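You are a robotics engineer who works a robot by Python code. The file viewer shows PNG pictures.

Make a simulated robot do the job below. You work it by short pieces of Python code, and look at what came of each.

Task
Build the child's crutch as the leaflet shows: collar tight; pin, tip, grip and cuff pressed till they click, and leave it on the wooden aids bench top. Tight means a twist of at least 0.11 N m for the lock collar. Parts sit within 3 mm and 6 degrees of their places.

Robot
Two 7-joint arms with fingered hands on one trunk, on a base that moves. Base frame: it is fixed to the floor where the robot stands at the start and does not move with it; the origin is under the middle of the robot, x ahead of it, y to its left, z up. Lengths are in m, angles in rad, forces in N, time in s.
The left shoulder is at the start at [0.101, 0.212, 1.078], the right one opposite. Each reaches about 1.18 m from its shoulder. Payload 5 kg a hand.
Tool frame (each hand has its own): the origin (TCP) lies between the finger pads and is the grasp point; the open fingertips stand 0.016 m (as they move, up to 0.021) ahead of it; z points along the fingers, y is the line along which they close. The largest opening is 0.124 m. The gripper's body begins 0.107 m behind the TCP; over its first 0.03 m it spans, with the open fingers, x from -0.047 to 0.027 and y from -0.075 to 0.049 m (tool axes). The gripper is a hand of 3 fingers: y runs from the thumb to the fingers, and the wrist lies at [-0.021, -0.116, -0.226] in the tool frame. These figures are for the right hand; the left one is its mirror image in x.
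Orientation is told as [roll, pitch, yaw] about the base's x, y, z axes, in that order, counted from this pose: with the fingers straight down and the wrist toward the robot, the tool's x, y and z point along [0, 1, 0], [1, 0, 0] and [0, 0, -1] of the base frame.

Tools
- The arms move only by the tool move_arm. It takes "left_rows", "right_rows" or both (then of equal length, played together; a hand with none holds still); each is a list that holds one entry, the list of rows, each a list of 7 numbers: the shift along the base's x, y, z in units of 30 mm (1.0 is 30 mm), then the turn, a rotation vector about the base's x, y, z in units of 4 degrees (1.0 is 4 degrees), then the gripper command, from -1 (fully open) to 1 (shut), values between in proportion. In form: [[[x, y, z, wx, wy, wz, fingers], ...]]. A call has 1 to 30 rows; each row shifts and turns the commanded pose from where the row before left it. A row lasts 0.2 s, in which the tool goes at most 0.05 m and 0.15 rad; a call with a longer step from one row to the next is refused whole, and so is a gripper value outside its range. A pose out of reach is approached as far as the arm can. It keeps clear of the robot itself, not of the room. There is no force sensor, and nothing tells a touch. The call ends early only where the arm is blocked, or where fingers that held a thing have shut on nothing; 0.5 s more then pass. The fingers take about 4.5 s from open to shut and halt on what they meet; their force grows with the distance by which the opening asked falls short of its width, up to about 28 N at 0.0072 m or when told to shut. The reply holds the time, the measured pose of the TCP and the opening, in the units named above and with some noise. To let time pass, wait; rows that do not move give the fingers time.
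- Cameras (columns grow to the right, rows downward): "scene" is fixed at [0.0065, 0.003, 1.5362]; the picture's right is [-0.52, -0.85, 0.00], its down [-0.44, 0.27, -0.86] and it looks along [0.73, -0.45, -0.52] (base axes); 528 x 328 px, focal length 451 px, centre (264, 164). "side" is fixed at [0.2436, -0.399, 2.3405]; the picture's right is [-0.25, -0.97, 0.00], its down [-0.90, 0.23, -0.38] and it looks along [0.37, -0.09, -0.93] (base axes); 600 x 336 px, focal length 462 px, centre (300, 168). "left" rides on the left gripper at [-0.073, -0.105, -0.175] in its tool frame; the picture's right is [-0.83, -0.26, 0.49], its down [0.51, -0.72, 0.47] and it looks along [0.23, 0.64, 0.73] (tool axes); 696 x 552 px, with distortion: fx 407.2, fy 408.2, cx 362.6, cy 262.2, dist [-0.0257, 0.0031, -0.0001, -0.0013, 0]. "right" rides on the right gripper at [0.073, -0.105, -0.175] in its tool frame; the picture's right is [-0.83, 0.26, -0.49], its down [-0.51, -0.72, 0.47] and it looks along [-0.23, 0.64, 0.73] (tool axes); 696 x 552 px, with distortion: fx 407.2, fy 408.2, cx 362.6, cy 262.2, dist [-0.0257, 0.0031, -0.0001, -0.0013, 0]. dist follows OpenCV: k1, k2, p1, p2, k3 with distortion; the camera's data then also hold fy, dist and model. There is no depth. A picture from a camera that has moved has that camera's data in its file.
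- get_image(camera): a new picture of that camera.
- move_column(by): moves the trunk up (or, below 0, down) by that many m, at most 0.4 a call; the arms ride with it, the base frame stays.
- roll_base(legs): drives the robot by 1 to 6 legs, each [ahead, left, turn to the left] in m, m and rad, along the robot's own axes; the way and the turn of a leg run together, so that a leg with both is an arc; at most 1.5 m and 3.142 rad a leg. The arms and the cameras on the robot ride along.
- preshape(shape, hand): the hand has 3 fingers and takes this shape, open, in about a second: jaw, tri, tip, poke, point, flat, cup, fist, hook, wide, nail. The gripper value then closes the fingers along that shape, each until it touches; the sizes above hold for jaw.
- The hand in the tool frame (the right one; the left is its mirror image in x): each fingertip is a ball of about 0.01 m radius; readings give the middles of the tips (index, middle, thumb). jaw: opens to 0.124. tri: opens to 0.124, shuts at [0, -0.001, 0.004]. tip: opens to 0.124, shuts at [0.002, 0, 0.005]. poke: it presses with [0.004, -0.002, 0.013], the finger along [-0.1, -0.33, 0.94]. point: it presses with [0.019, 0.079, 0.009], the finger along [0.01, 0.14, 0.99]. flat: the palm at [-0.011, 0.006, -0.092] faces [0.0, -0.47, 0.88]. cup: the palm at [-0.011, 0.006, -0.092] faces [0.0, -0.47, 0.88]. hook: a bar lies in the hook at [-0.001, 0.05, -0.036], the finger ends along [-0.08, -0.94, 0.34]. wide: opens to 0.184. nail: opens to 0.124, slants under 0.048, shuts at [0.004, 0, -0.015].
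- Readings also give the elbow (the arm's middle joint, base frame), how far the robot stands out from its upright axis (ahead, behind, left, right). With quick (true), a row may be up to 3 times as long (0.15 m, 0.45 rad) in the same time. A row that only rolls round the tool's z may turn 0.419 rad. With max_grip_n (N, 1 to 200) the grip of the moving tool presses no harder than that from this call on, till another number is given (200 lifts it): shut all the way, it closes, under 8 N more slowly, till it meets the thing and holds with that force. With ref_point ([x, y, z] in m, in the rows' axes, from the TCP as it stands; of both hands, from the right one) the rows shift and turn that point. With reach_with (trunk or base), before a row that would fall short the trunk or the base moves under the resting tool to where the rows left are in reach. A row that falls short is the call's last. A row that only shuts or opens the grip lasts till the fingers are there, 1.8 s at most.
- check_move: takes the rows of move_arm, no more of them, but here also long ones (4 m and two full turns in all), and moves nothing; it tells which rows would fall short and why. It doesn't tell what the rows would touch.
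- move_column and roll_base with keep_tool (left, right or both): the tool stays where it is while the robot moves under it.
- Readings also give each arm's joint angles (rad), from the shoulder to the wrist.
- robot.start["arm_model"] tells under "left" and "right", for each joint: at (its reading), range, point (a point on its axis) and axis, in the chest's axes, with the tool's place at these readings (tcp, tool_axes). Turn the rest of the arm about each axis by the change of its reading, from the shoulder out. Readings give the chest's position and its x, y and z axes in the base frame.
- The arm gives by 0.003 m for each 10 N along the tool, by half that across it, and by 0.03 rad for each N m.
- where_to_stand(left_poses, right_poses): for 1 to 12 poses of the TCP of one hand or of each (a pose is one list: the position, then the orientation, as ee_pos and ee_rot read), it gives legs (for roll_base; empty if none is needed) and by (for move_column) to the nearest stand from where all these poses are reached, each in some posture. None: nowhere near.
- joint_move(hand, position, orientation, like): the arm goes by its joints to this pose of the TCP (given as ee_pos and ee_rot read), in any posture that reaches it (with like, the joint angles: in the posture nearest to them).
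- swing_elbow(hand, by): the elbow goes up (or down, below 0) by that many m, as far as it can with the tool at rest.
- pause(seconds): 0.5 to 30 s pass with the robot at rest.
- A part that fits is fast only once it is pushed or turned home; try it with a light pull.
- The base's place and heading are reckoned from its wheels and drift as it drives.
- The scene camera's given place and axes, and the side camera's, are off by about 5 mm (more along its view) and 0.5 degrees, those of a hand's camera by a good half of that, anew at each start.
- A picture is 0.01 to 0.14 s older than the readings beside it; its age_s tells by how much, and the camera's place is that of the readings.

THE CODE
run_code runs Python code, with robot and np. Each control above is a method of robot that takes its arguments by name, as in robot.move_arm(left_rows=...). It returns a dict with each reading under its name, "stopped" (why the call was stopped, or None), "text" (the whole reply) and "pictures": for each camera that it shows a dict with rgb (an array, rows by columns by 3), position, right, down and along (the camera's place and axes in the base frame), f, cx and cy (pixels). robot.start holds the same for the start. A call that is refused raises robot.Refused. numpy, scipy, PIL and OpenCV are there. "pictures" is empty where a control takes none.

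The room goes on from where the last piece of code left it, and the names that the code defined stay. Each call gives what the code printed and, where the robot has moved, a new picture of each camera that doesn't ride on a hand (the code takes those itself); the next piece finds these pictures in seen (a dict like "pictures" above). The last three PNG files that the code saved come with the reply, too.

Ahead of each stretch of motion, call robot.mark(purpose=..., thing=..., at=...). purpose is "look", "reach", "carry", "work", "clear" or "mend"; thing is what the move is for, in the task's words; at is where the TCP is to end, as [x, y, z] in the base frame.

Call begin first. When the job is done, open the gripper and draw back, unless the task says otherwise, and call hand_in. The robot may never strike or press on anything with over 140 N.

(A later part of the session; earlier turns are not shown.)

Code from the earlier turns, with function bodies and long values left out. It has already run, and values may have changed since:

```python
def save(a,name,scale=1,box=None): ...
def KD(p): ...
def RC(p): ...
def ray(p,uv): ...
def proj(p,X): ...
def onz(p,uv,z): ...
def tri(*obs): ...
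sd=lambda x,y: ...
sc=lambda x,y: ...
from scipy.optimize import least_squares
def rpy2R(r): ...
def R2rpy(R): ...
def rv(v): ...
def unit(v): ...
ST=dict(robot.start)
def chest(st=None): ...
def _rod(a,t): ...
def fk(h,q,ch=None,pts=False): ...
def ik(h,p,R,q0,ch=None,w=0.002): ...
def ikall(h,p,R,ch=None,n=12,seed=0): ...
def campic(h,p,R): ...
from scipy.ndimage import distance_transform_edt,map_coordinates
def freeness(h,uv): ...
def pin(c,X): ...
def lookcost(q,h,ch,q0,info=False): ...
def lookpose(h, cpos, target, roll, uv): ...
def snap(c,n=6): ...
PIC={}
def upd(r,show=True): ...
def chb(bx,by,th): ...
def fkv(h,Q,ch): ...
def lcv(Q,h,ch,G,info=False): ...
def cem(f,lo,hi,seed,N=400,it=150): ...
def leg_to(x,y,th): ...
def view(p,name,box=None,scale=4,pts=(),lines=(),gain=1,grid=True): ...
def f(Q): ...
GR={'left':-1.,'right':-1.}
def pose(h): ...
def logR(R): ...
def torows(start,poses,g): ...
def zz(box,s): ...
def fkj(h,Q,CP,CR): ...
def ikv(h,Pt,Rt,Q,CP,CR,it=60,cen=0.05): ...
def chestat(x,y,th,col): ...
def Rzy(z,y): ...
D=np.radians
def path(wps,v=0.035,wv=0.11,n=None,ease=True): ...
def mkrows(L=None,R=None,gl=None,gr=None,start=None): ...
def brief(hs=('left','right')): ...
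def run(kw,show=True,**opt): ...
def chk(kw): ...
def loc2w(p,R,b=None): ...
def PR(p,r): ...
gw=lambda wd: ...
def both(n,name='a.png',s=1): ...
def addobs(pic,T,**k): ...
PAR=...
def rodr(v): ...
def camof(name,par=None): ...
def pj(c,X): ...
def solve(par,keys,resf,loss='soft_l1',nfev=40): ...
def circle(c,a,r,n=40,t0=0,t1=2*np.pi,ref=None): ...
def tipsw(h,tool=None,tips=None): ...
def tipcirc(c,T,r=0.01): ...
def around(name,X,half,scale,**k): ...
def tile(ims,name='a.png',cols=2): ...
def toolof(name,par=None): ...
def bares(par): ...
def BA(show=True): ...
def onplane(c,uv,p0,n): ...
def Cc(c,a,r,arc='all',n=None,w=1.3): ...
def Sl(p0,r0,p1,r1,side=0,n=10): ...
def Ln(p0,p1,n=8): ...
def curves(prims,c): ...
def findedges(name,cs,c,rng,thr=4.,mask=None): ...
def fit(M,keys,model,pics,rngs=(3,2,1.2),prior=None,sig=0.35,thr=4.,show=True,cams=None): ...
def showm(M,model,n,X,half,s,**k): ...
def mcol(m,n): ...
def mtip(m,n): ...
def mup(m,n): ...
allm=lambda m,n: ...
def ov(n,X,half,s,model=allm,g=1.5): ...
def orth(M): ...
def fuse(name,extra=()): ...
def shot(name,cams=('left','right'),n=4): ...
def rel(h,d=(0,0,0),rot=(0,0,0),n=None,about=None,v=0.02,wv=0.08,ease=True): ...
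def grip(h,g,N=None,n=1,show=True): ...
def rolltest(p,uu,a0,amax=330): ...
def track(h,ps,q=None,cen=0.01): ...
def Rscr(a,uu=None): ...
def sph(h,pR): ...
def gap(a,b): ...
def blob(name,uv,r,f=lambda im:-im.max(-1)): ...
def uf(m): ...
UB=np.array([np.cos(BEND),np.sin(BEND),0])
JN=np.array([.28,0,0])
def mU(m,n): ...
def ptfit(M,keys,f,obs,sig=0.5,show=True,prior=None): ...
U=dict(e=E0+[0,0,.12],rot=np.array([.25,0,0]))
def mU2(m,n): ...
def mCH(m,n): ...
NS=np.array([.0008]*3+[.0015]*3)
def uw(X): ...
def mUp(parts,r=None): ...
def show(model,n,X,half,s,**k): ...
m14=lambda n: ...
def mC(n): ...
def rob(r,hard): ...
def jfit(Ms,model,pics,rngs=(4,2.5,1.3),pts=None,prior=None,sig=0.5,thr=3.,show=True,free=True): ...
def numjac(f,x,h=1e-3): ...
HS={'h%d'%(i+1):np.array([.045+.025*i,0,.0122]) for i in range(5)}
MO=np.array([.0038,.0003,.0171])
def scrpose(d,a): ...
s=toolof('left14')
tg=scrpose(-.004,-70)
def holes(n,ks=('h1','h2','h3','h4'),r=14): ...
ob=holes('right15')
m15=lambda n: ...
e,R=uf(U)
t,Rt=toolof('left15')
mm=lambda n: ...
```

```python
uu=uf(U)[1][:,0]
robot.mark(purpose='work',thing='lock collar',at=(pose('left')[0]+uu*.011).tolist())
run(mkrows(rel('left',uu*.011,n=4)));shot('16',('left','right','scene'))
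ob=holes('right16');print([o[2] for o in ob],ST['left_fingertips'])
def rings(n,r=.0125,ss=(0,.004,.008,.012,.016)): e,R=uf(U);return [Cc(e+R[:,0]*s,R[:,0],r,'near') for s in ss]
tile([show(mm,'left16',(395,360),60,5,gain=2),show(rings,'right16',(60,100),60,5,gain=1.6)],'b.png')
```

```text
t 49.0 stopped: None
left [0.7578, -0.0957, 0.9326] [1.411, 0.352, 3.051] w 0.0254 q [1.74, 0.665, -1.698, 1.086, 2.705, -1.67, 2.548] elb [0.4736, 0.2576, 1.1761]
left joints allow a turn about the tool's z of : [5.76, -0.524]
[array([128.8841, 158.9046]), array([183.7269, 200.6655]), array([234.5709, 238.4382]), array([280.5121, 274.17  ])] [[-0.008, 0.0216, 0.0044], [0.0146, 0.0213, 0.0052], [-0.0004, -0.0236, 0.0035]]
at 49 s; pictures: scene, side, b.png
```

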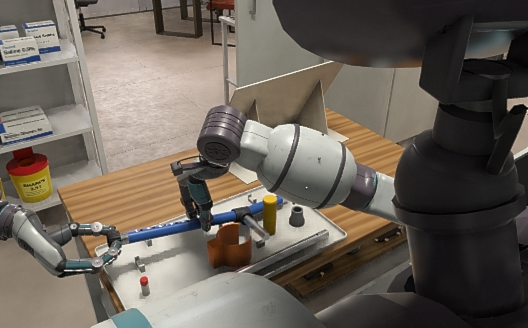

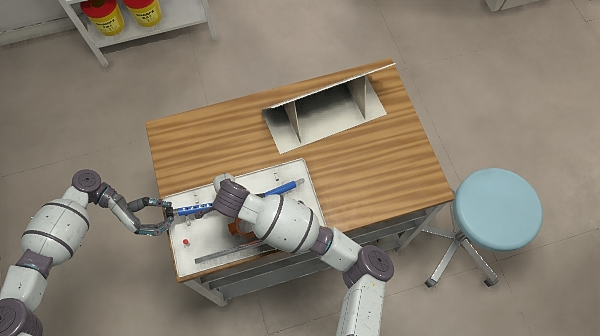

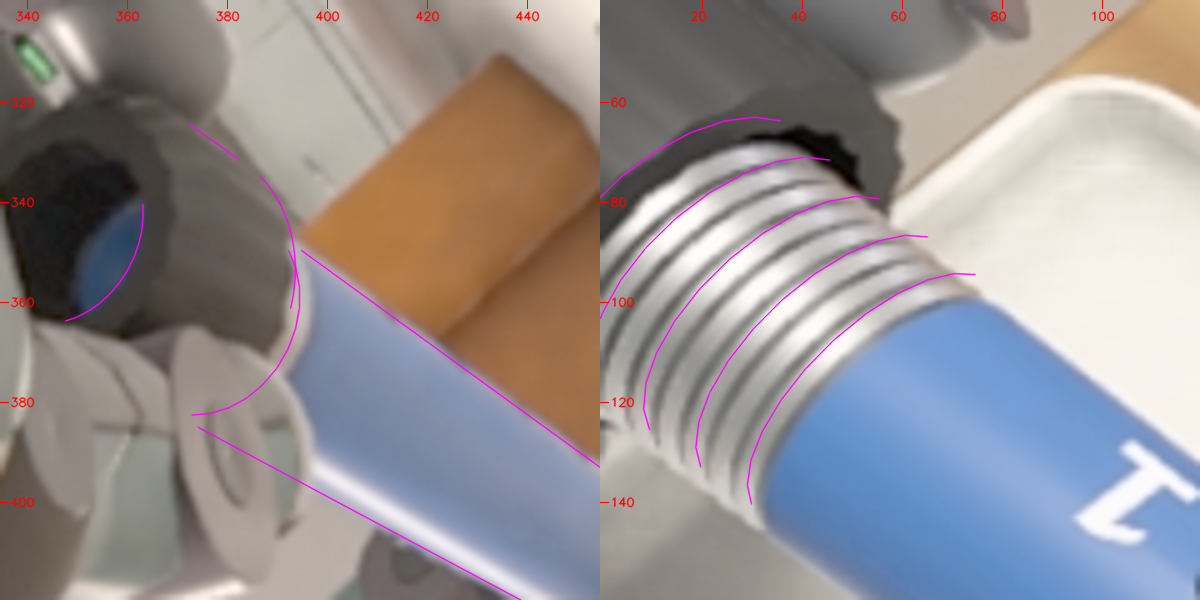

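```python
PIC['left16']['occ']=PIC['left15']['occ']
U15=dict(U)
m16=lambda n:mUp({'left':'at','right':'adt','scene':'abcdt','side':'ad'}[PIC[n]['cam']])
jfit([(U,['e','rot'])],m16,['left16','right16','scene16'],pts=lambda:[(n,uw(X),uv,.4) for n,X,uv in ob])
e,R=uf(U);t,Rt=toolof('left16');print('end rel mouth',Rt.T@(e-t)-MO,'u',Rt.T@R[:,0])
def mmouth(n,UU):
    t,Rt=toolof('left'+n[5:]);e,R=uf(UU);return [Cc(t+Rt@MO,Rt[:,2],.0169,n=60),Cc(t+Rt@MO,Rt[:,2],.013,n=60),Cc(e,R[:,0],.0123,n=60)]
tile([view(camof('right15'),None,(0,30,80,140),8,gain=2.5,lines=curves(mmouth('right15',U15),camof('right15'))),view(camof('right16'),None,(0,30,80,140),8,gain=2.5,lines=curves(mmouth('right16',U),camof('right16')))],'b.png')
```

```text
left16 31/52 0.27 | right16 69/76 0.33 | scene16 90/108 0.23 | pts [0.4 0.3 0.5 0.2]
  e [ 752.4 -111.5  934.1]+-[0.7 0.5 0.6]  rot [148.1 105.1 -66.8]+-[2.5 8.4 1.9]  n_left16 [-0.6  0.   0.   0.5 -0.  -0.4]  n_right16 [ 0.4 -0.4 -0.1 -0.3  0.1 -0.1]
end rel mouth [ 0.0001  0.0013 -0.0015] u [-0.0044 -0.0109  0.9999]
at 49 s; pictures: b.png
```

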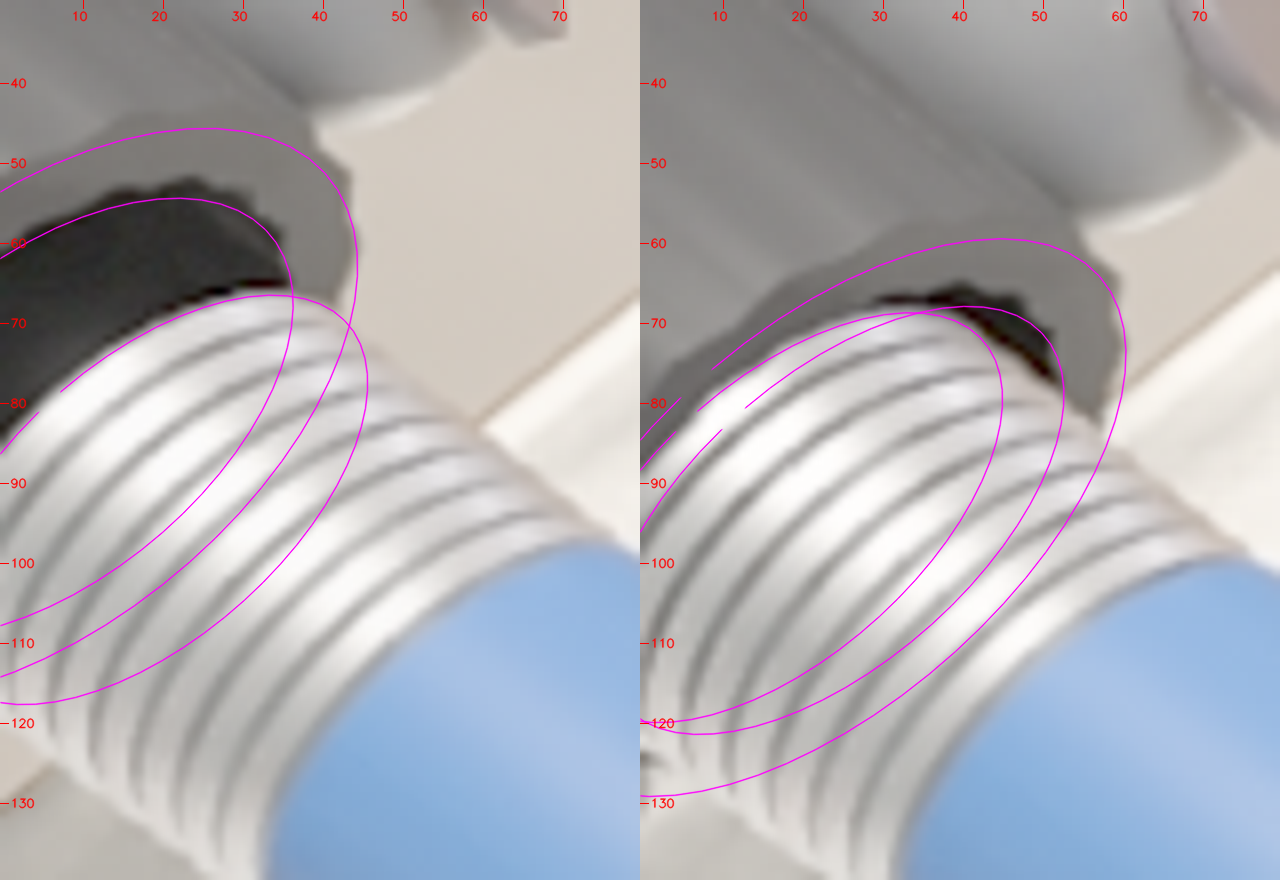

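```python
e,R=uf(U);c=camof('right16');T=zz((0,30),8)
def inplane(c,uv): return R.T@(onplane(c,uv,e,R[:,0])-e)
inner=[T(x-640,y) for x,y in [(875,297),(915,291),(957,284),(985,292),(1020,298),(1030,322),(1052,342),(1056,375)]]
outer=[T(x-640,y) for x,y in [(645,405),(700,355),(790,270),(850,242),(900,220),(990,211),(1065,228),(1117,275),(1124,345),(1105,395)]]
tube=[T(x-640,y) for x,y in [(645,475),(700,412),(760,358),(830,319),(905,308),(960,313)]]
def cfit(Pn,r):
    s=least_squares(lambda x:np.concatenate([np.linalg.norm(p-x,axis=1)-rr for p,rr in zip(Pn,r)]),[0,0]);return s.x.round(2),s.fun.round(1)
F=lambda L:np.array([inplane(c,uv)[1:]*1000 for uv in L])
print(cfit([F(tube)],[12.4]));print(cfit([F(outer)],[16.8]));print(cfit([F(inner)],[13.1]))
```

```text
(array([0.64, 0.06]), array([-0.3, -0.1,  0.3,  0.4, -0.2, -0.2]))
(array([2.99, 0.1 ]), array([ 0. , -0.4,  0.5,  0.1,  0.2, -0.4, -0.4,  0.2,  0.4, -0.2]))
(array([ 2.41, -0.61]), array([ 0.3, -0.1,  0. , -0.3,  0.1, -0.4,  0.2,  0.2]))
at 49 s; pictures: none, as the robot has not moved
```

```python
def offs(h,ds):
    p,R=pose(h);return [(p+np.array(d),R) for d in ds]
uu,ww,zz_=R.T;sh=-ww*.002+zz_*.0003
robot.mark(purpose='mend',thing='lock collar',at=(pose('left')[0]+sh).tolist())
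run(mkrows(offs('left',[-uu*.003,-uu*.006+sh*.3,-uu*.006+sh,-uu*.004+sh,-uu*.002+sh,sh])));shot('17',('left','right','scene'))
ob=holes('right17');print([o[2] for o in ob],ST['left_fingertips'])
tile([show(mm,'left17',(395,360),60,5,gain=2),show(rings,'right17',(60,100),60,5,gain=1.8)],'b.png')
```

```text
t 50.7 stopped: None
left [0.7546, -0.0987, 0.9339] [1.411, 0.352, 3.052] w 0.0263 q [1.737, 0.67, -1.691, 1.098, 2.702, -1.662, 2.553] elb [0.4709, 0.2629, 1.1736]
left joints allow a turn about the tool's z of : [5.76, -0.524]
[array([128.0157, 158.8892]), array([183.0625, 200.6248]), array([234.0152, 238.3661]), array([280.1082, 274.1085])] [[-0.008, 0.0216, 0.0044], [0.0159, 0.0223, 0.0051], [-0.0004, -0.0236, 0.0035]]
at 51 s; pictures: scene, side, b.png
```

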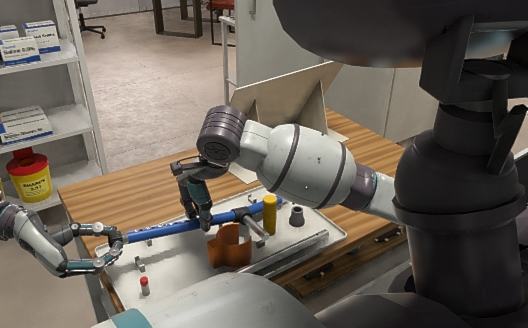

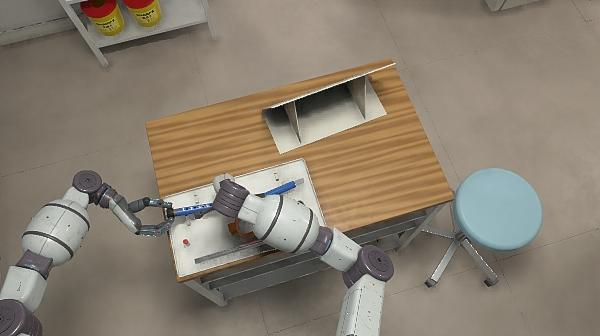

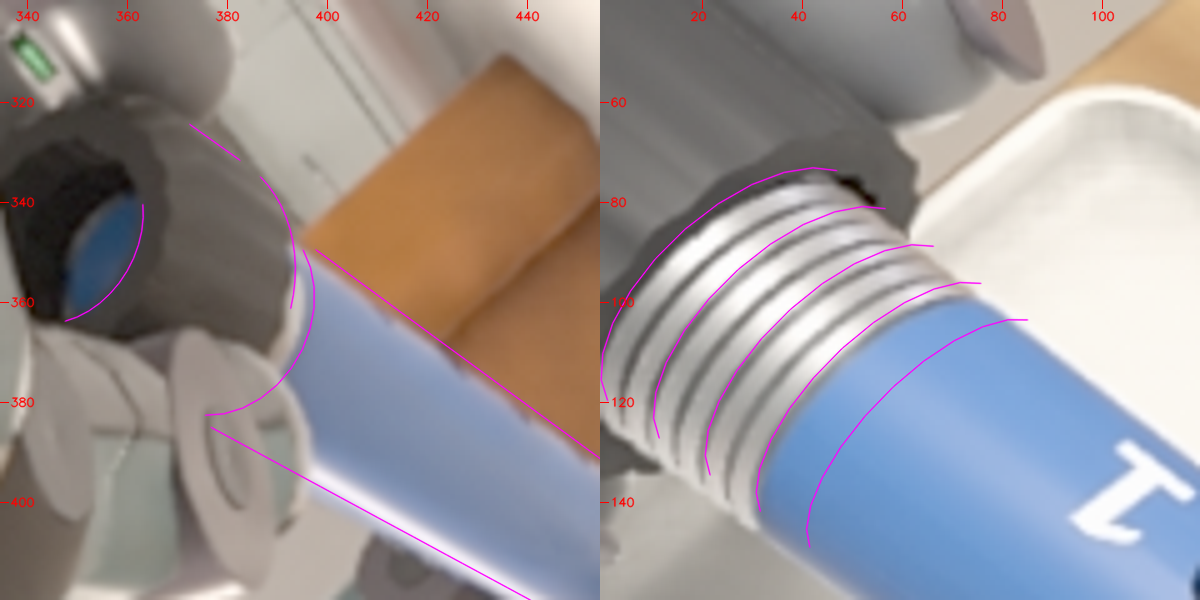

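```python
def engage(n):
    # visible thread length (mm) along the side facing the right camera
    c=camof('right16');e,R=uf(U16);d=c['position']-e;d=unit(d-R[:,0]*(d@R[:,0]));ss=np.arange(-.006,.03,.0001);out=[]
    for a in (-.4,0,.4):
        uv=pj(c,e+ss[:,None]*R[:,0]+.0123*(rv(R[:,0]*a)@d));im=PIC[n]['rgb'];v=np.stack([map_coordinates(im[...,k],[uv[:,1],uv[:,0]],order=1) for k in range(3)],1)
        bl=v[:,2]-v[:,0];i1=np.argmax(bl>np.median(bl[-60:])/2);i0=np.argmax(v[:,2]>135);out.append((round((ss[i1]-ss[i0])*1000,1),round(ss[i1]*1000,1)))
    return np.array(out).mean(0).round(1)
U16=dict(U)
print([engage(n) for n in ('right15','right16','right17')])
robot.mark(purpose='work',thing='lock collar',at=(pose('left')[0]+uu*.006).tolist())
run(mkrows(rel('left',uu*.006,n=3)));shot('18',('left','right'));brief(['right'])
print(engage('right18'),[o[2] for o in holes('right18')])
def cv(n): tile([around('left'+n,(395,360),60,5,gain=2),around('right'+n,(60,100),60,5,gain=1.8)],'b.png')
cv('18')
```

```text
[array([10.6, 15.7]), array([10.4, 16. ]), array([ 8. , 15.8])]
t 51.7 stopped: None
left [0.7534, -0.1032, 0.9338] [1.413, 0.352, 3.051] w 0.0266 q [1.735, 0.665, -1.689, 1.1, 2.702, -1.656, 2.557] elb [0.4753, 0.2602, 1.1709]
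left joints allow a turn about the tool's z of : [5.76, -0.524]
t 51.7 stopped: None
right [0.7476, -0.2875, 0.913] [0.001, 0.173, 0.044] w 0.0187 q [1.243, 0.513, -0.855, 1.855, 0.618, -1.665, 0.845] elb [0.4166, -0.6418, 1.0022]
[ 5.3 15.6] [array([128.5265, 157.993 ]), array([183.5267, 199.9401]), array([234.471, 237.983]), array([280.4349, 273.8501])]
at 52 s; pictures: scene, side, b.png
```

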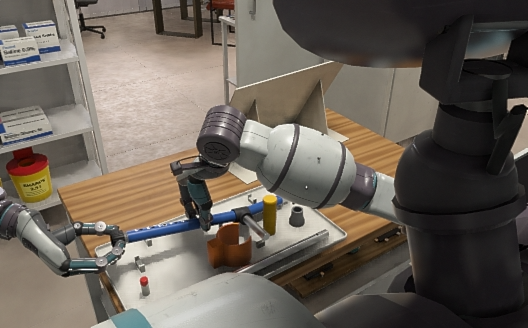

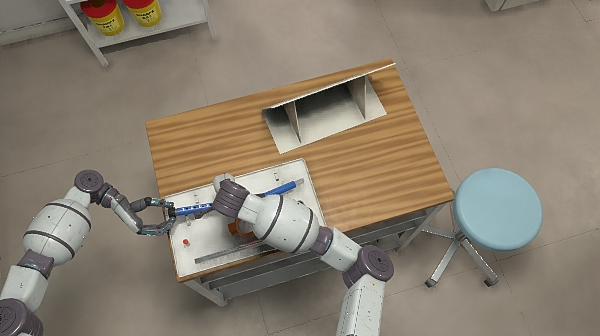

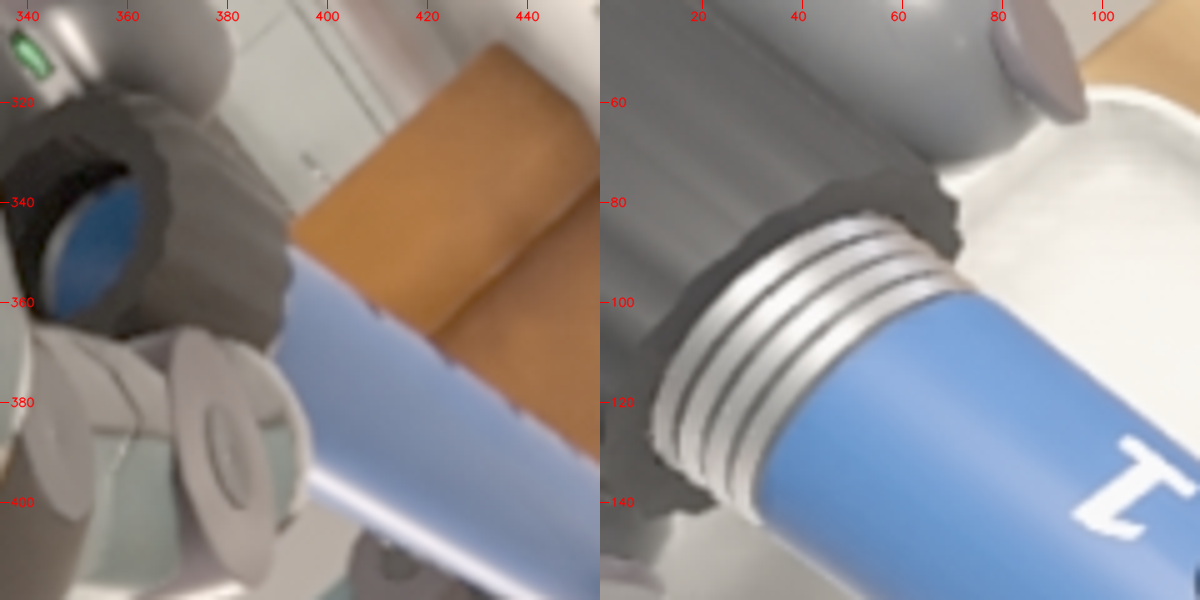

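```python
def engage(n):
    c=camof('right16');e,R=uf(U16);d=c['position']-e;d=unit(d-R[:,0]*(d@R[:,0]));ss=np.arange(-.002,.03,.0001);out=[]
    for a in (-.2,0,.2):
        uv=pj(c,e+ss[:,None]*R[:,0]+.0123*(rv(R[:,0]*a)@d));im=PIC[n]['rgb'];v=np.stack([map_coordinates(im[...,k],[uv[:,1],uv[:,0]],order=1) for k in range(3)],1)
        bl=v[:,2]-v[:,0];i1=np.argmax(bl>np.median(bl[-60:])/2);i0=np.argmax(v[:,2]>85);out.append(((ss[i1]-ss[i0])*1000,ss[i1]*1000))
    return np.median(out,0).round(1)
print([engage(n) for n in ('right15','right16','right17','right18')])
def screw(deg,adv,step=0.16,g=None,lead=0.):
    p,R=pose('left');ax=AX;c=p+R@MO;n=max(2,int(np.ceil(abs(D(deg))/step))+1);wt=np.ones(n);wt[0]=wt[-1]=.5;S=np.cumsum(wt)/wt.sum()
    return mkrows([(c+rv(ax*D(deg)*s)@(p-c)+ax*(adv*s+lead*min(1,3*s)),rv(ax*D(deg)*s)@R) for s in S],gl=g)
AX=tg[1][:,2].copy()
robot.mark(purpose='work',thing='lock collar',at=(pose('left')[0]+uu*.003).tolist())
run(screw(70,0,step=.14,lead=.003));shot('19',('left','right'))
print(engage('right19'),[o[2] for o in holes('right19')]);cv('19')
```

```text
[array([16.1, 15.7]), array([15.8, 16. ]), array([12.1, 15.8]), array([ 8.2, 15.6])]
t 54.2 stopped: None
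left [0.7568, -0.1057, 0.9362] [-0.005, 1.418, 1.525] w 0.0261 q [1.688, 0.923, -1.546, 1.607, 2.112, -0.965, 1.929] elb [0.3919, 0.3517, 1.1861]
left joints allow a turn about the tool's z of : [4.538, -1.745]
[ 7.9 16. ] [array([129.7923, 158.1439]), array([184.5709, 200.049 ]), array([235.3508, 238.1066]), array([281.1681, 273.9662])]
at 54 s; pictures: scene, side, b.png
```

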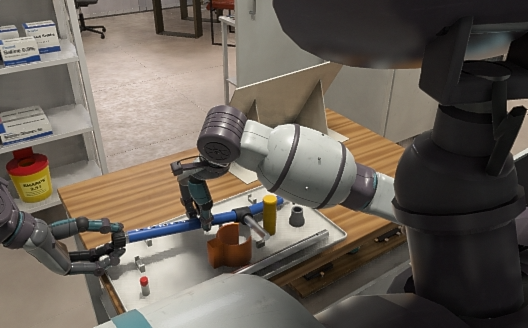

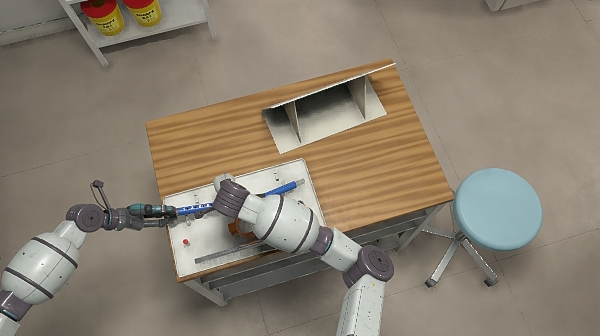

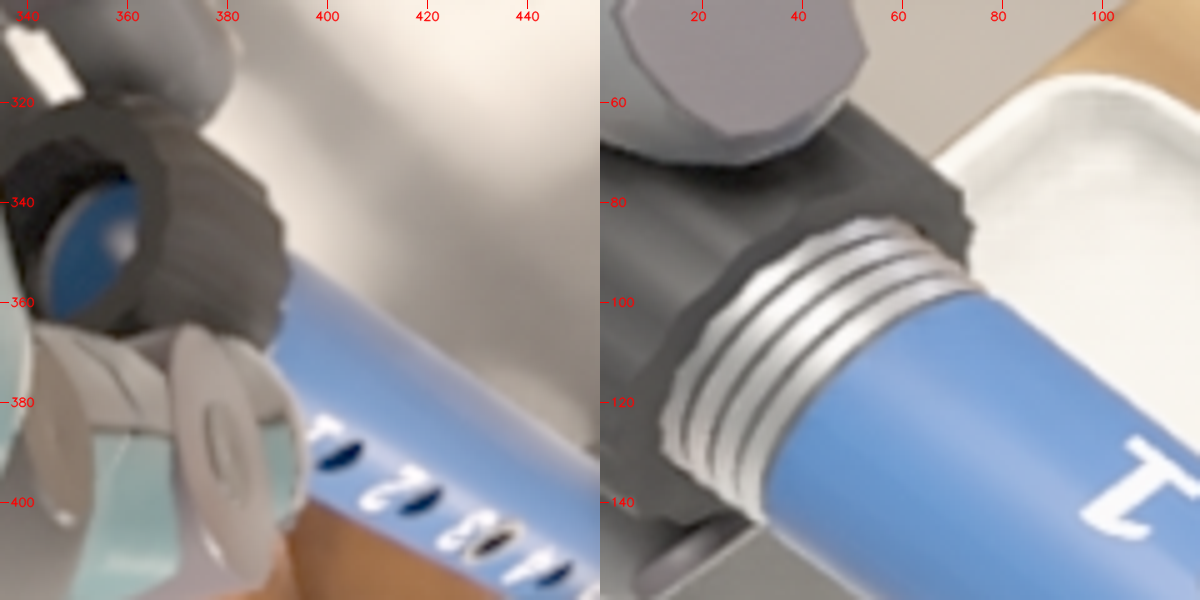

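```python
kw=screw(170,0.0007,step=.16);chk(kw)
run(kw);shot('20',('left','right'))
print(engage('right20'),[o[2] for o in holes('right20')]);cv('20')
```

```text
every row is in reach
t 58.7 stopped: None
left [0.7499, -0.1064, 0.9365] [-0.838, -1.348, -0.75] w 0.0261 q [0.857, 0.311, -0.161, 1.182, 2.407, -1.461, -1.417] elb [0.3174, 0.1363, 0.8771]
left joints allow a turn about the tool's z of : [1.571, -4.712]
[ 6.2 15.9] [array([130.3234, 157.1427]), array([184.9364, 199.415 ]), array([235.5857, 237.7517]), array([281.208 , 273.8735])]
at 59 s; pictures: scene, side, b.png
```

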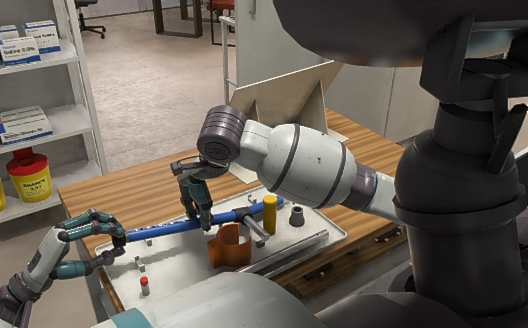

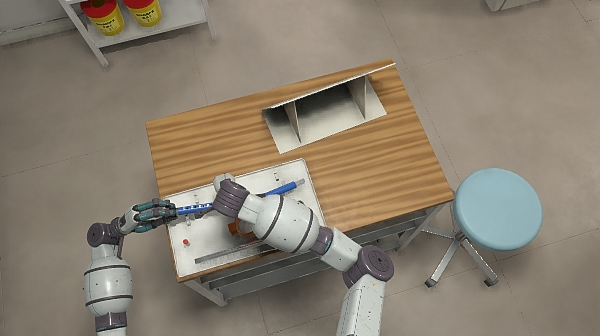

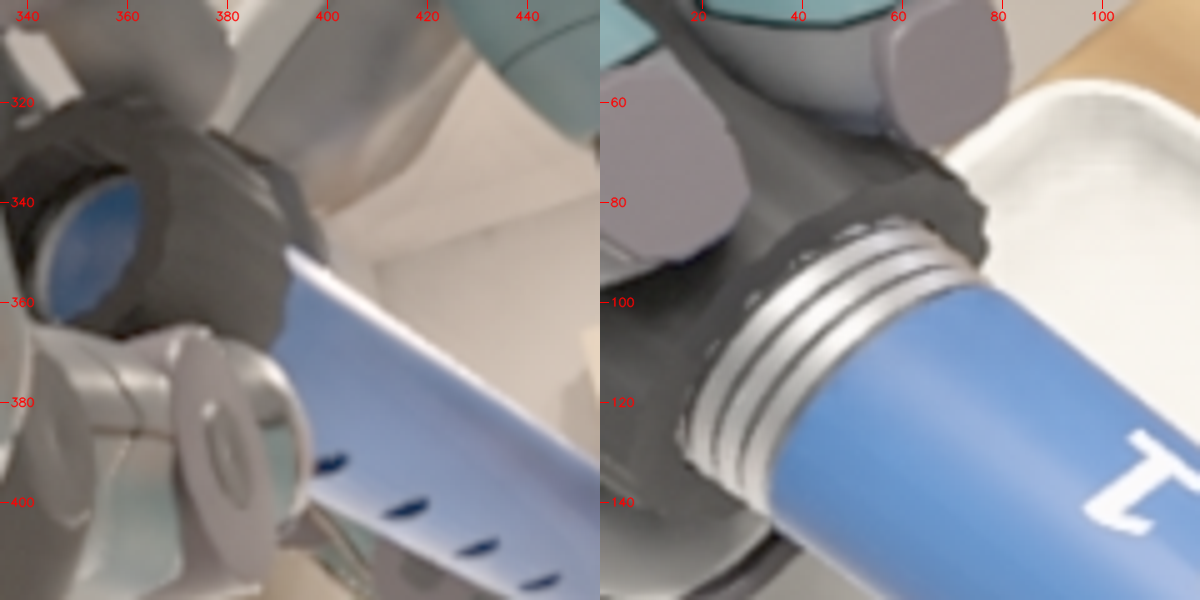

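```python
kw=screw(65,0.0,step=.16);chk(kw)
run(kw);shot('21',('right',));print(engage('right21'),[o[2] for o in holes('right21')])
grip('left',gw(0.040),show=True)
shot('22',('left','right','scene'));ob=holes('right22');print(engage('right22'),[o[2] for o in ob]);cv('22')
```

```text
every row is in reach
t 61.2 stopped: None
left [0.7505, -0.1052, 0.9339] [1.39, -0.599, -3.071] w 0.0261 q [1.201, 0.386, -0.548, 0.867, 2.421, -2.012, -2.531] elb [0.4298, 0.1569, 0.9784]
left joints allow a turn about the tool's z of : [0.349, -5.76]
[18.  16.6] [array([131.8487, 158.3109]), array([186.3464, 200.4953]), array([236.7677, 238.7941]), array([282.2739, 274.8216])]
t 62.5 left width 0.0419 [[-0.0085, 0.0294, 0.0054], [0.0165, 0.0305, 0.0049], [-0.0002, -0.0317, 0.0029]]
[17.8 16.4] [array([129.3304, 159.9854]), array([184.0968, 201.7184]), array([234.9443, 239.5211]), array([280.8973, 275.1887])]
at 63 s; pictures: scene, side, b.png
```

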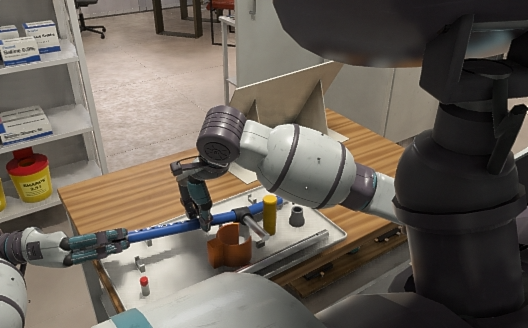

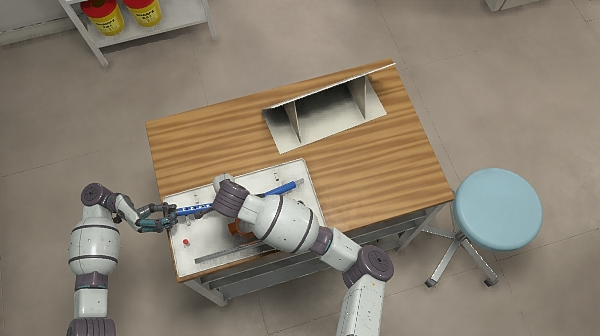

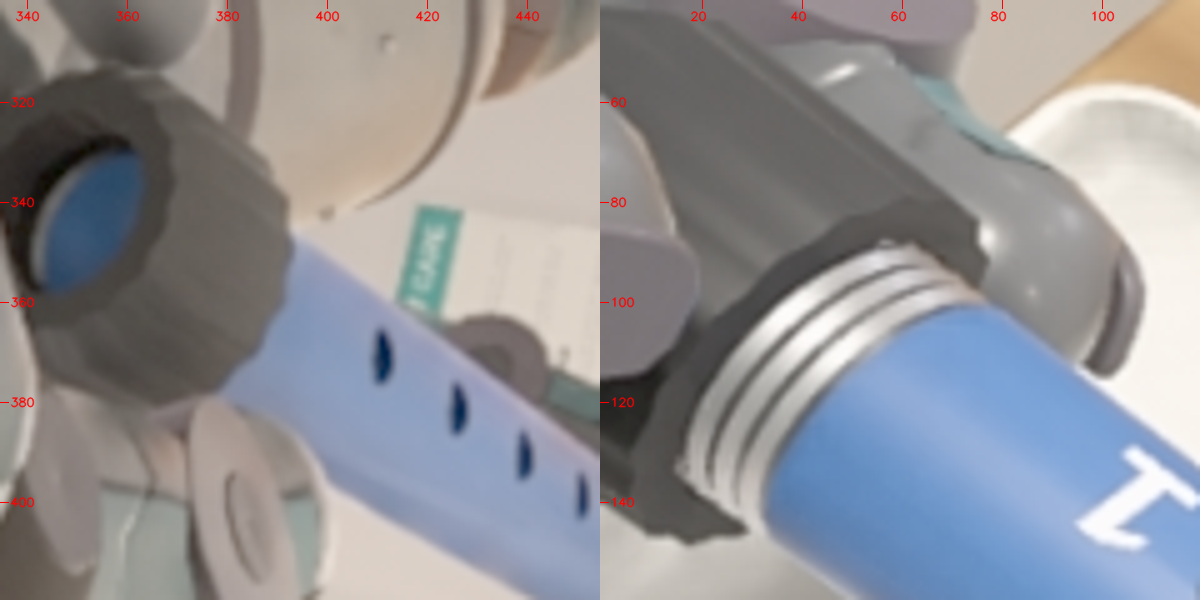

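```python
from scipy.ndimage import maximum_filter1d
def engage(n):
    c=camof('right16');e,R=uf(U16);d=c['position']-e;d=unit(d-R[:,0]*(d@R[:,0]));ss=np.arange(-.002,.03,.0001);out=[]
    for a in (-.3,-.15,0,.15,.3):
        uv=pj(c,e+ss[:,None]*R[:,0]+.0123*(rv(R[:,0]*a)@d));im=PIC[n]['rgb'];v=np.stack([map_coordinates(im[...,k],[uv[:,1],uv[:,0]],order=1) for k in range(3)],1)
        bl=v[:,2]-v[:,0];i1=np.argmax(bl>np.median(bl[-60:])/2);dk=np.where(maximum_filter1d(v[:,2],13)[:i1]<100)[0];i0=dk[-1]+6 if len(dk) else 0;out.append(((ss[i1]-ss[i0])*1000,ss[i1]*1000))
    return np.median(out,0).round(1)
print([engage('right%d'%n)[0] for n in range(18,23)])
def refit(n,show=False,cams=('left','right','scene')):
    global ob
    ob=holes('right'+n);PIC['left'+n]['occ']=[[(330,315),(365,315),(392,336),(400,360),(405,430),(330,430)]]
    jfit([(U,['e','rot'])],lambda k:mUp({'left':'a','right':'ad','scene':'abcd','side':'ad'}[PIC[k]['cam']]),[c+n for c in cams],pts=lambda:[(k,uw(X),uv,.4) for k,X,uv in ob],show=show)
    e,R=uf(U);t,Rt=toolof('left'+n);print('e',e,'rot',U['rot'],'end rel mouth',Rt.T@(e-t)-MO,'u',Rt.T@R[:,0])
refit('22',True)
def blend(s,ps):
    # start the absolute path ps (ps[0] is its nominal start) from the actual pose s
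    dp=s[0]-ps[0][0];dr=logR(s[1]@ps[0][1].T);n=len(ps)-1
    return [(p+dp*max(0,1-(i+1)/min(n,5)),rv(dr*max(0,1-(i+1)/min(n,5)))@R) for i,(p,R) in enumerate(ps[1:])]
def back(n,a0,a1,d,N=19):
    global AX
    wt=np.ones(N);wt[0]=wt[-1]=.45;S=np.r_[0,np.cumsum(wt)/wt.sum()];s=toolof('left'+n)
    e,R=uf(U);ax=AX;c0=s[0]+s[1]@MO;c1=e+R[:,0]*d
    ps=[(c0+(c1-c0)*min(1,4*x)-rv(ax*D(a1-a0)*x)@s[1]@MO,rv(ax*D(a1-a0)*x)@s[1]) for x in S[1:]]
    return mkrows(ps,start={'left':s})
kw=back('22',235,-65,0.011);chk(kw)
```

```text
[np.float64(8.2), np.float64(8.0), np.float64(6.3), np.float64(6.2), np.float64(6.2)]
left22 30/40 0.16 | right22 64/64 0.22 | scene22 84/96 0.29 | pts [0.4 0.3 0.5 0.3]
  e [ 751.1 -110.5  934.6]+-[0.6 0.7 0.7]  rot [148.2 101.8 -67.5]+-[3.2 8.4 1.9]  n_left22 [-0.2  0.  -0.  -0.2 -0.   0.3]  n_right22 [ 0.4 -0.3  0.3  0.3  0.2 -0.4]
e [ 0.7511 -0.1105  0.9346] rot [ 0.1482  0.1018 -0.0675] end rel mouth [-0.0019  0.0006 -0.0149] u [ 0.0038 -0.0045  1.    ]
every row is in reach
at 63 s; pictures: scene, side
```

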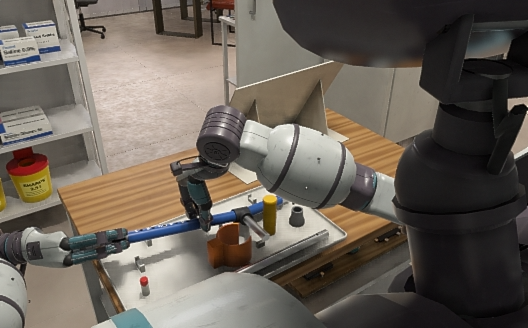

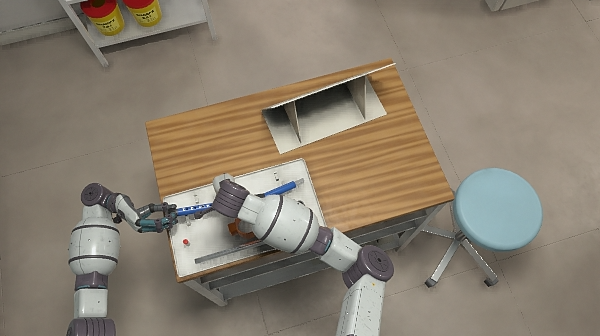

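```python
def unwrap(n):
    c=camof('right16');e,R=uf(U16);d=c['position']-e;d=unit(d-R[:,0]*(d@R[:,0]));ss=np.arange(.004,.019,.00004);A=np.linspace(-1,1,260)
    X=np.array([e+ss[:,None]*R[:,0]+.0123*(rv(R[:,0]*a)@d) for a in A]);uv=pj(c,X.reshape(-1,3));im=PIC[n]['rgb']
    return np.clip(np.stack([map_coordinates(im[...,k],[uv[:,1],uv[:,0]],order=3) for k in range(3)],1).reshape(len(A),len(ss),3),0,255).astype(np.uint8)
tile([unwrap('right%d'%n) for n in (19,20,21,22)]+[around('left%d'%n,(365,345),37,5,gain=2.2,grid=False) for n in (18,19,20,22)],'b.png',cols=4)
```

```text
at 63 s; pictures: b.png
```

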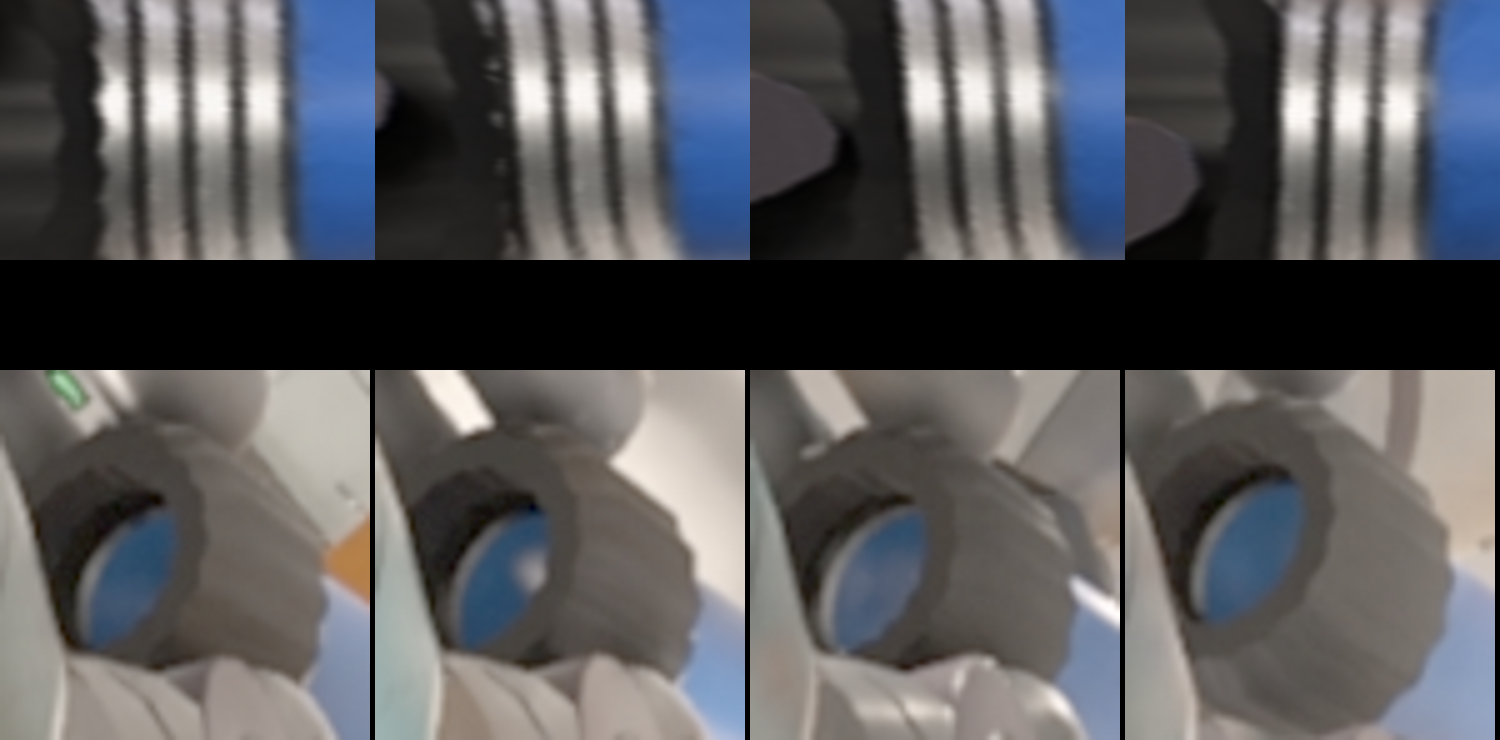

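```python
robot.mark(purpose='work',thing='lock collar',at=pose('left')[0].tolist())
try:
    run(kw)
except robot.Refused as ex: print('refused',ex)
else:
    shot('23',('left','right','scene'));refit('23');cv('23')
```

```text
t 67.0 stopped: None
left [0.7533, -0.1032, 0.9316] [1.405, 0.431, 3.035] w 0.042 q [1.597, 0.679, -1.405, 1.136, 2.485, -1.682, 2.609] elb [0.4597, 0.2658, 1.1298]
left joints allow a turn about the tool's z of : [5.585, -0.524]
e [ 0.7499 -0.1107  0.9347] rot [ 0.1467  0.0979 -0.0588] end rel mouth [ 0.0011  0.     -0.0104] u [-0.0087 -0.0198  0.9998]
at 67 s; pictures: scene, side, b.png
```

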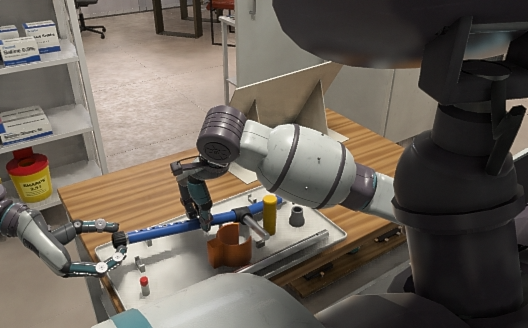

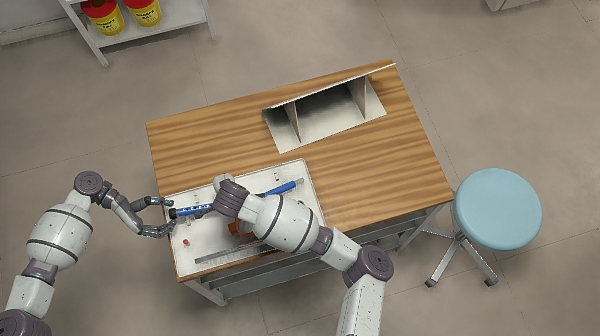

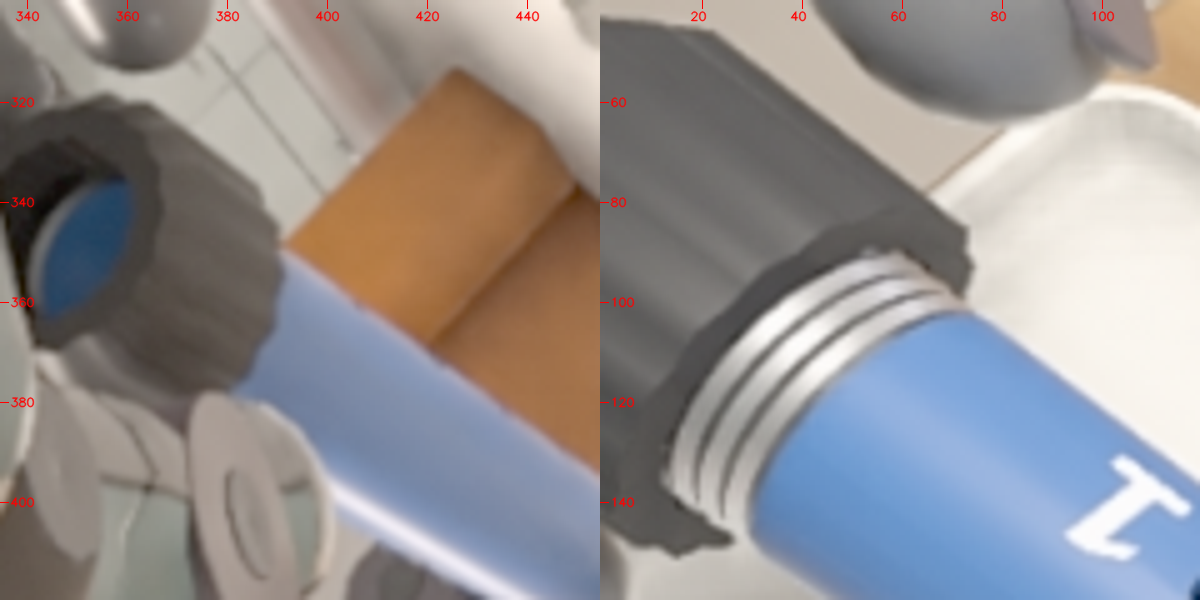

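```python
AX=unit(uf(U)[1][:,0]+AX)
grip('left',1,10)
run(screw(295,0.0017,step=.24));shot('24',('left','right','scene'));print(engage('right24'));refit('24')
tile([unwrap('right23'),unwrap('right24'),around('left24',(365,345),37,5,gain=2.2,grid=False)],'b.png',cols=3)
```

```text
t 68.7 left width 0.0302 [[-0.0087, 0.0221, 0.0044], [0.0162, 0.0227, 0.0044], [0.0006, -0.0252, 0.0032]]
t 73.9 stopped: None
left [0.7486, -0.1032, 0.9319] [1.396, -0.688, -3.055] w 0.0257 q [1.159, 0.351, -0.44, 0.869, 2.393, -2.012, -2.421] elb [0.4199, 0.1433, 0.9621]
left joints allow a turn about the tool's z of : [0.524, -5.76]
[ 4.3 15.5]
e [ 0.752  -0.1098  0.9353] rot [ 0.1577  0.0813 -0.0708] end rel mouth [ 0.0013  0.0003 -0.0117] u [-0.0204 -0.0138  0.9997]
at 74 s; pictures: scene, side, b.png
```

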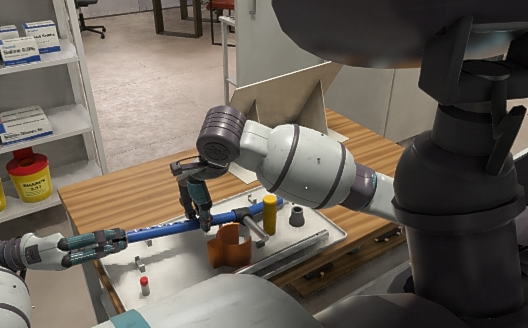

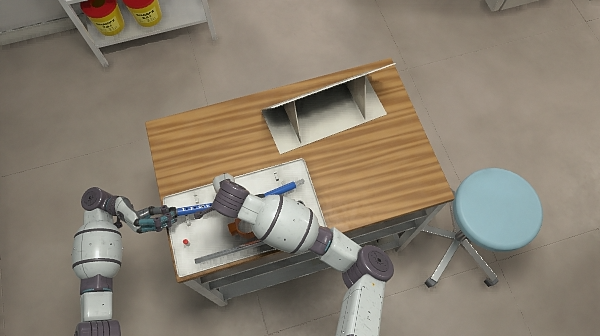

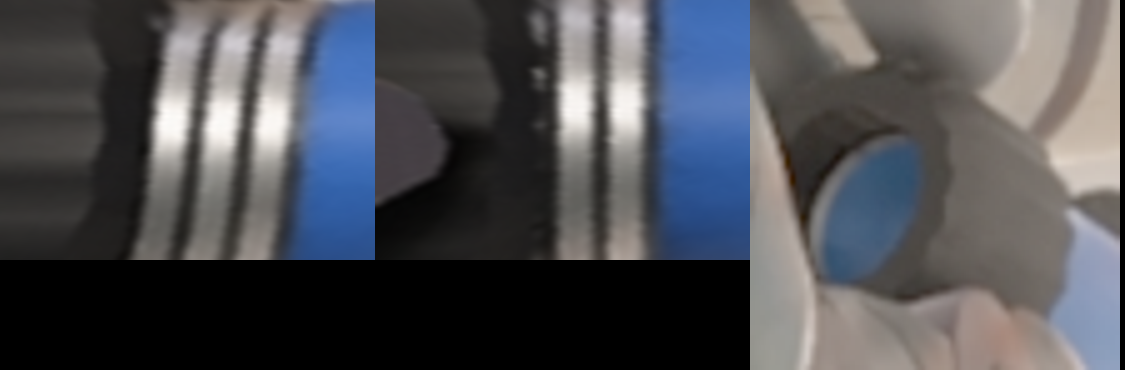

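```python
def cycle_back(n,d,deg=295):
    grip('left',gw(0.038),show=False);shot(n+'a',('left','right','scene'));refit(n+'a')
    run(back(n+'a',deg,0,d,N=max(6,int(deg/18)+1)),show=False);shot(n+'b',('left','right','scene'));refit(n+'b')
    e,R=uf(U);t,Rt=toolof('left'+n+'b');assert np.linalg.norm((Rt.T@(e-t)-MO)[:2])<0.003
cycle_back('25',0.0113)
grip('left',1,10,n=2)
run(screw(295,0.0017,step=.24));shot('25',('left','right','scene'));print(engage('right25'));refit('25')
tile([unwrap('right25b'),unwrap('right25'),around('left25',(365,345),37,5,gain=2.2,grid=False)],'b.png',cols=3)
```

```text
e [ 0.7494 -0.1093  0.9313] rot [ 0.1103 -0.1115 -0.0805] end rel mouth [-0.0041 -0.0006 -0.0127] u [0.0227 0.0177 0.9996]
e [ 0.7458 -0.109   0.9348] rot [ 0.1335  0.0799 -0.0512] end rel mouth [ 0.0048  0.001  -0.0122] u [ 0.0018 -0.0358  0.9994]
Traceback (most recent call last):
  File "code63", line 6, in <module>
    cycle_back('25',0.0113)
    ~~~~~~~~~~^^^^^^^^^^^^^
  File "code63", line 5, in cycle_back
    e,R=uf(U);t,Rt=toolof('left'+n+'b');assert np.linalg.norm((Rt.T@(e-t)-MO)[:2])<0.003
                                               ^^^^^^^^^^^^^^^^^^^^^^^^^^^^^^^^^^^^^^^^^
AssertionError
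at 80 s; pictures: scene, side
```

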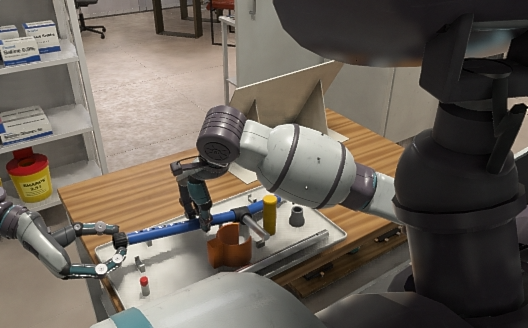

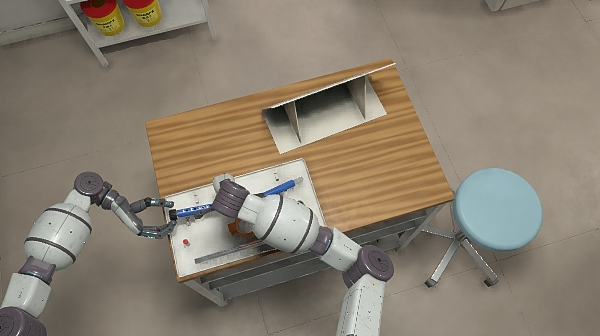

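```python
def mcolU(n,d):
    e,R=uf(U);u=R[:,0];top=e+u*(d-.0217)
    if PIC[n]['cam']=='left': return [Cc(e,u,.0094,(2.2,4.0)),Cc(e+u*d,u,.0169,(-1.3,.6))]
    return []
def refit(n,show=False,cams=('left','right','scene'),d=None):
    global ob
    ob=holes('right'+n);PIC['left'+n]['occ']=[[(330,365),(385,368),(402,385),(405,430),(330,430)]]
    jfit([(U,['e','rot'])],lambda k:mUp({'left':'a','right':'ad','scene':'abcd','side':'ad'}[PIC[k]['cam']])+(mcolU(k,d) if d else []),[c+n for c in cams],rngs=(0,6,3,1.3),pts=lambda:[(k,uw(X),uv,.4) for k,X,uv in ob],show=show,prior=lambda:[(uw(JN+UB*.09)[2]-.8775)/.0005,(U['rot'][1]-.1)/.04])
    e,R=uf(U);t,Rt=toolof('left'+n);print('e',e,'rot',U['rot'],'end rel mouth',Rt.T@(e-t)-MO,'u',Rt.T@R[:,0])
refit('25b',True,d=.0111)
mm=lambda k:mUp('a')+mcolU(k,.0111)
tile([show(mm,'left25b',(385,360),60,5,gain=2),show(mm,'right25b',(80,110),75,4,gain=1.6)],'b.png')
```

```text
left25b 42/64 0.23 | right25b 64/64 0.22 | scene25b 80/96 0.26 | pts [0.6 0.3 0.4 0.4]
  e [ 745.7 -109.5  935.4]+-[0.6 0.6 0.5]  rot [149.7  87.5 -39.9]+-[1.7 7.7 1.7]  n_left25b [-0.9 -0.1 -1.   1.5 -0.  -0.5]  n_right25b [ 0.7 -0.2 -0.2  0.1  0.2 -0.1]
e [ 0.7457 -0.1095  0.9354] rot [ 0.1497  0.0875 -0.0399] end rel mouth [ 0.0057  0.0003 -0.012 ] u [-0.0162 -0.0387  0.9991]
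at 80 s; pictures: b.png
```

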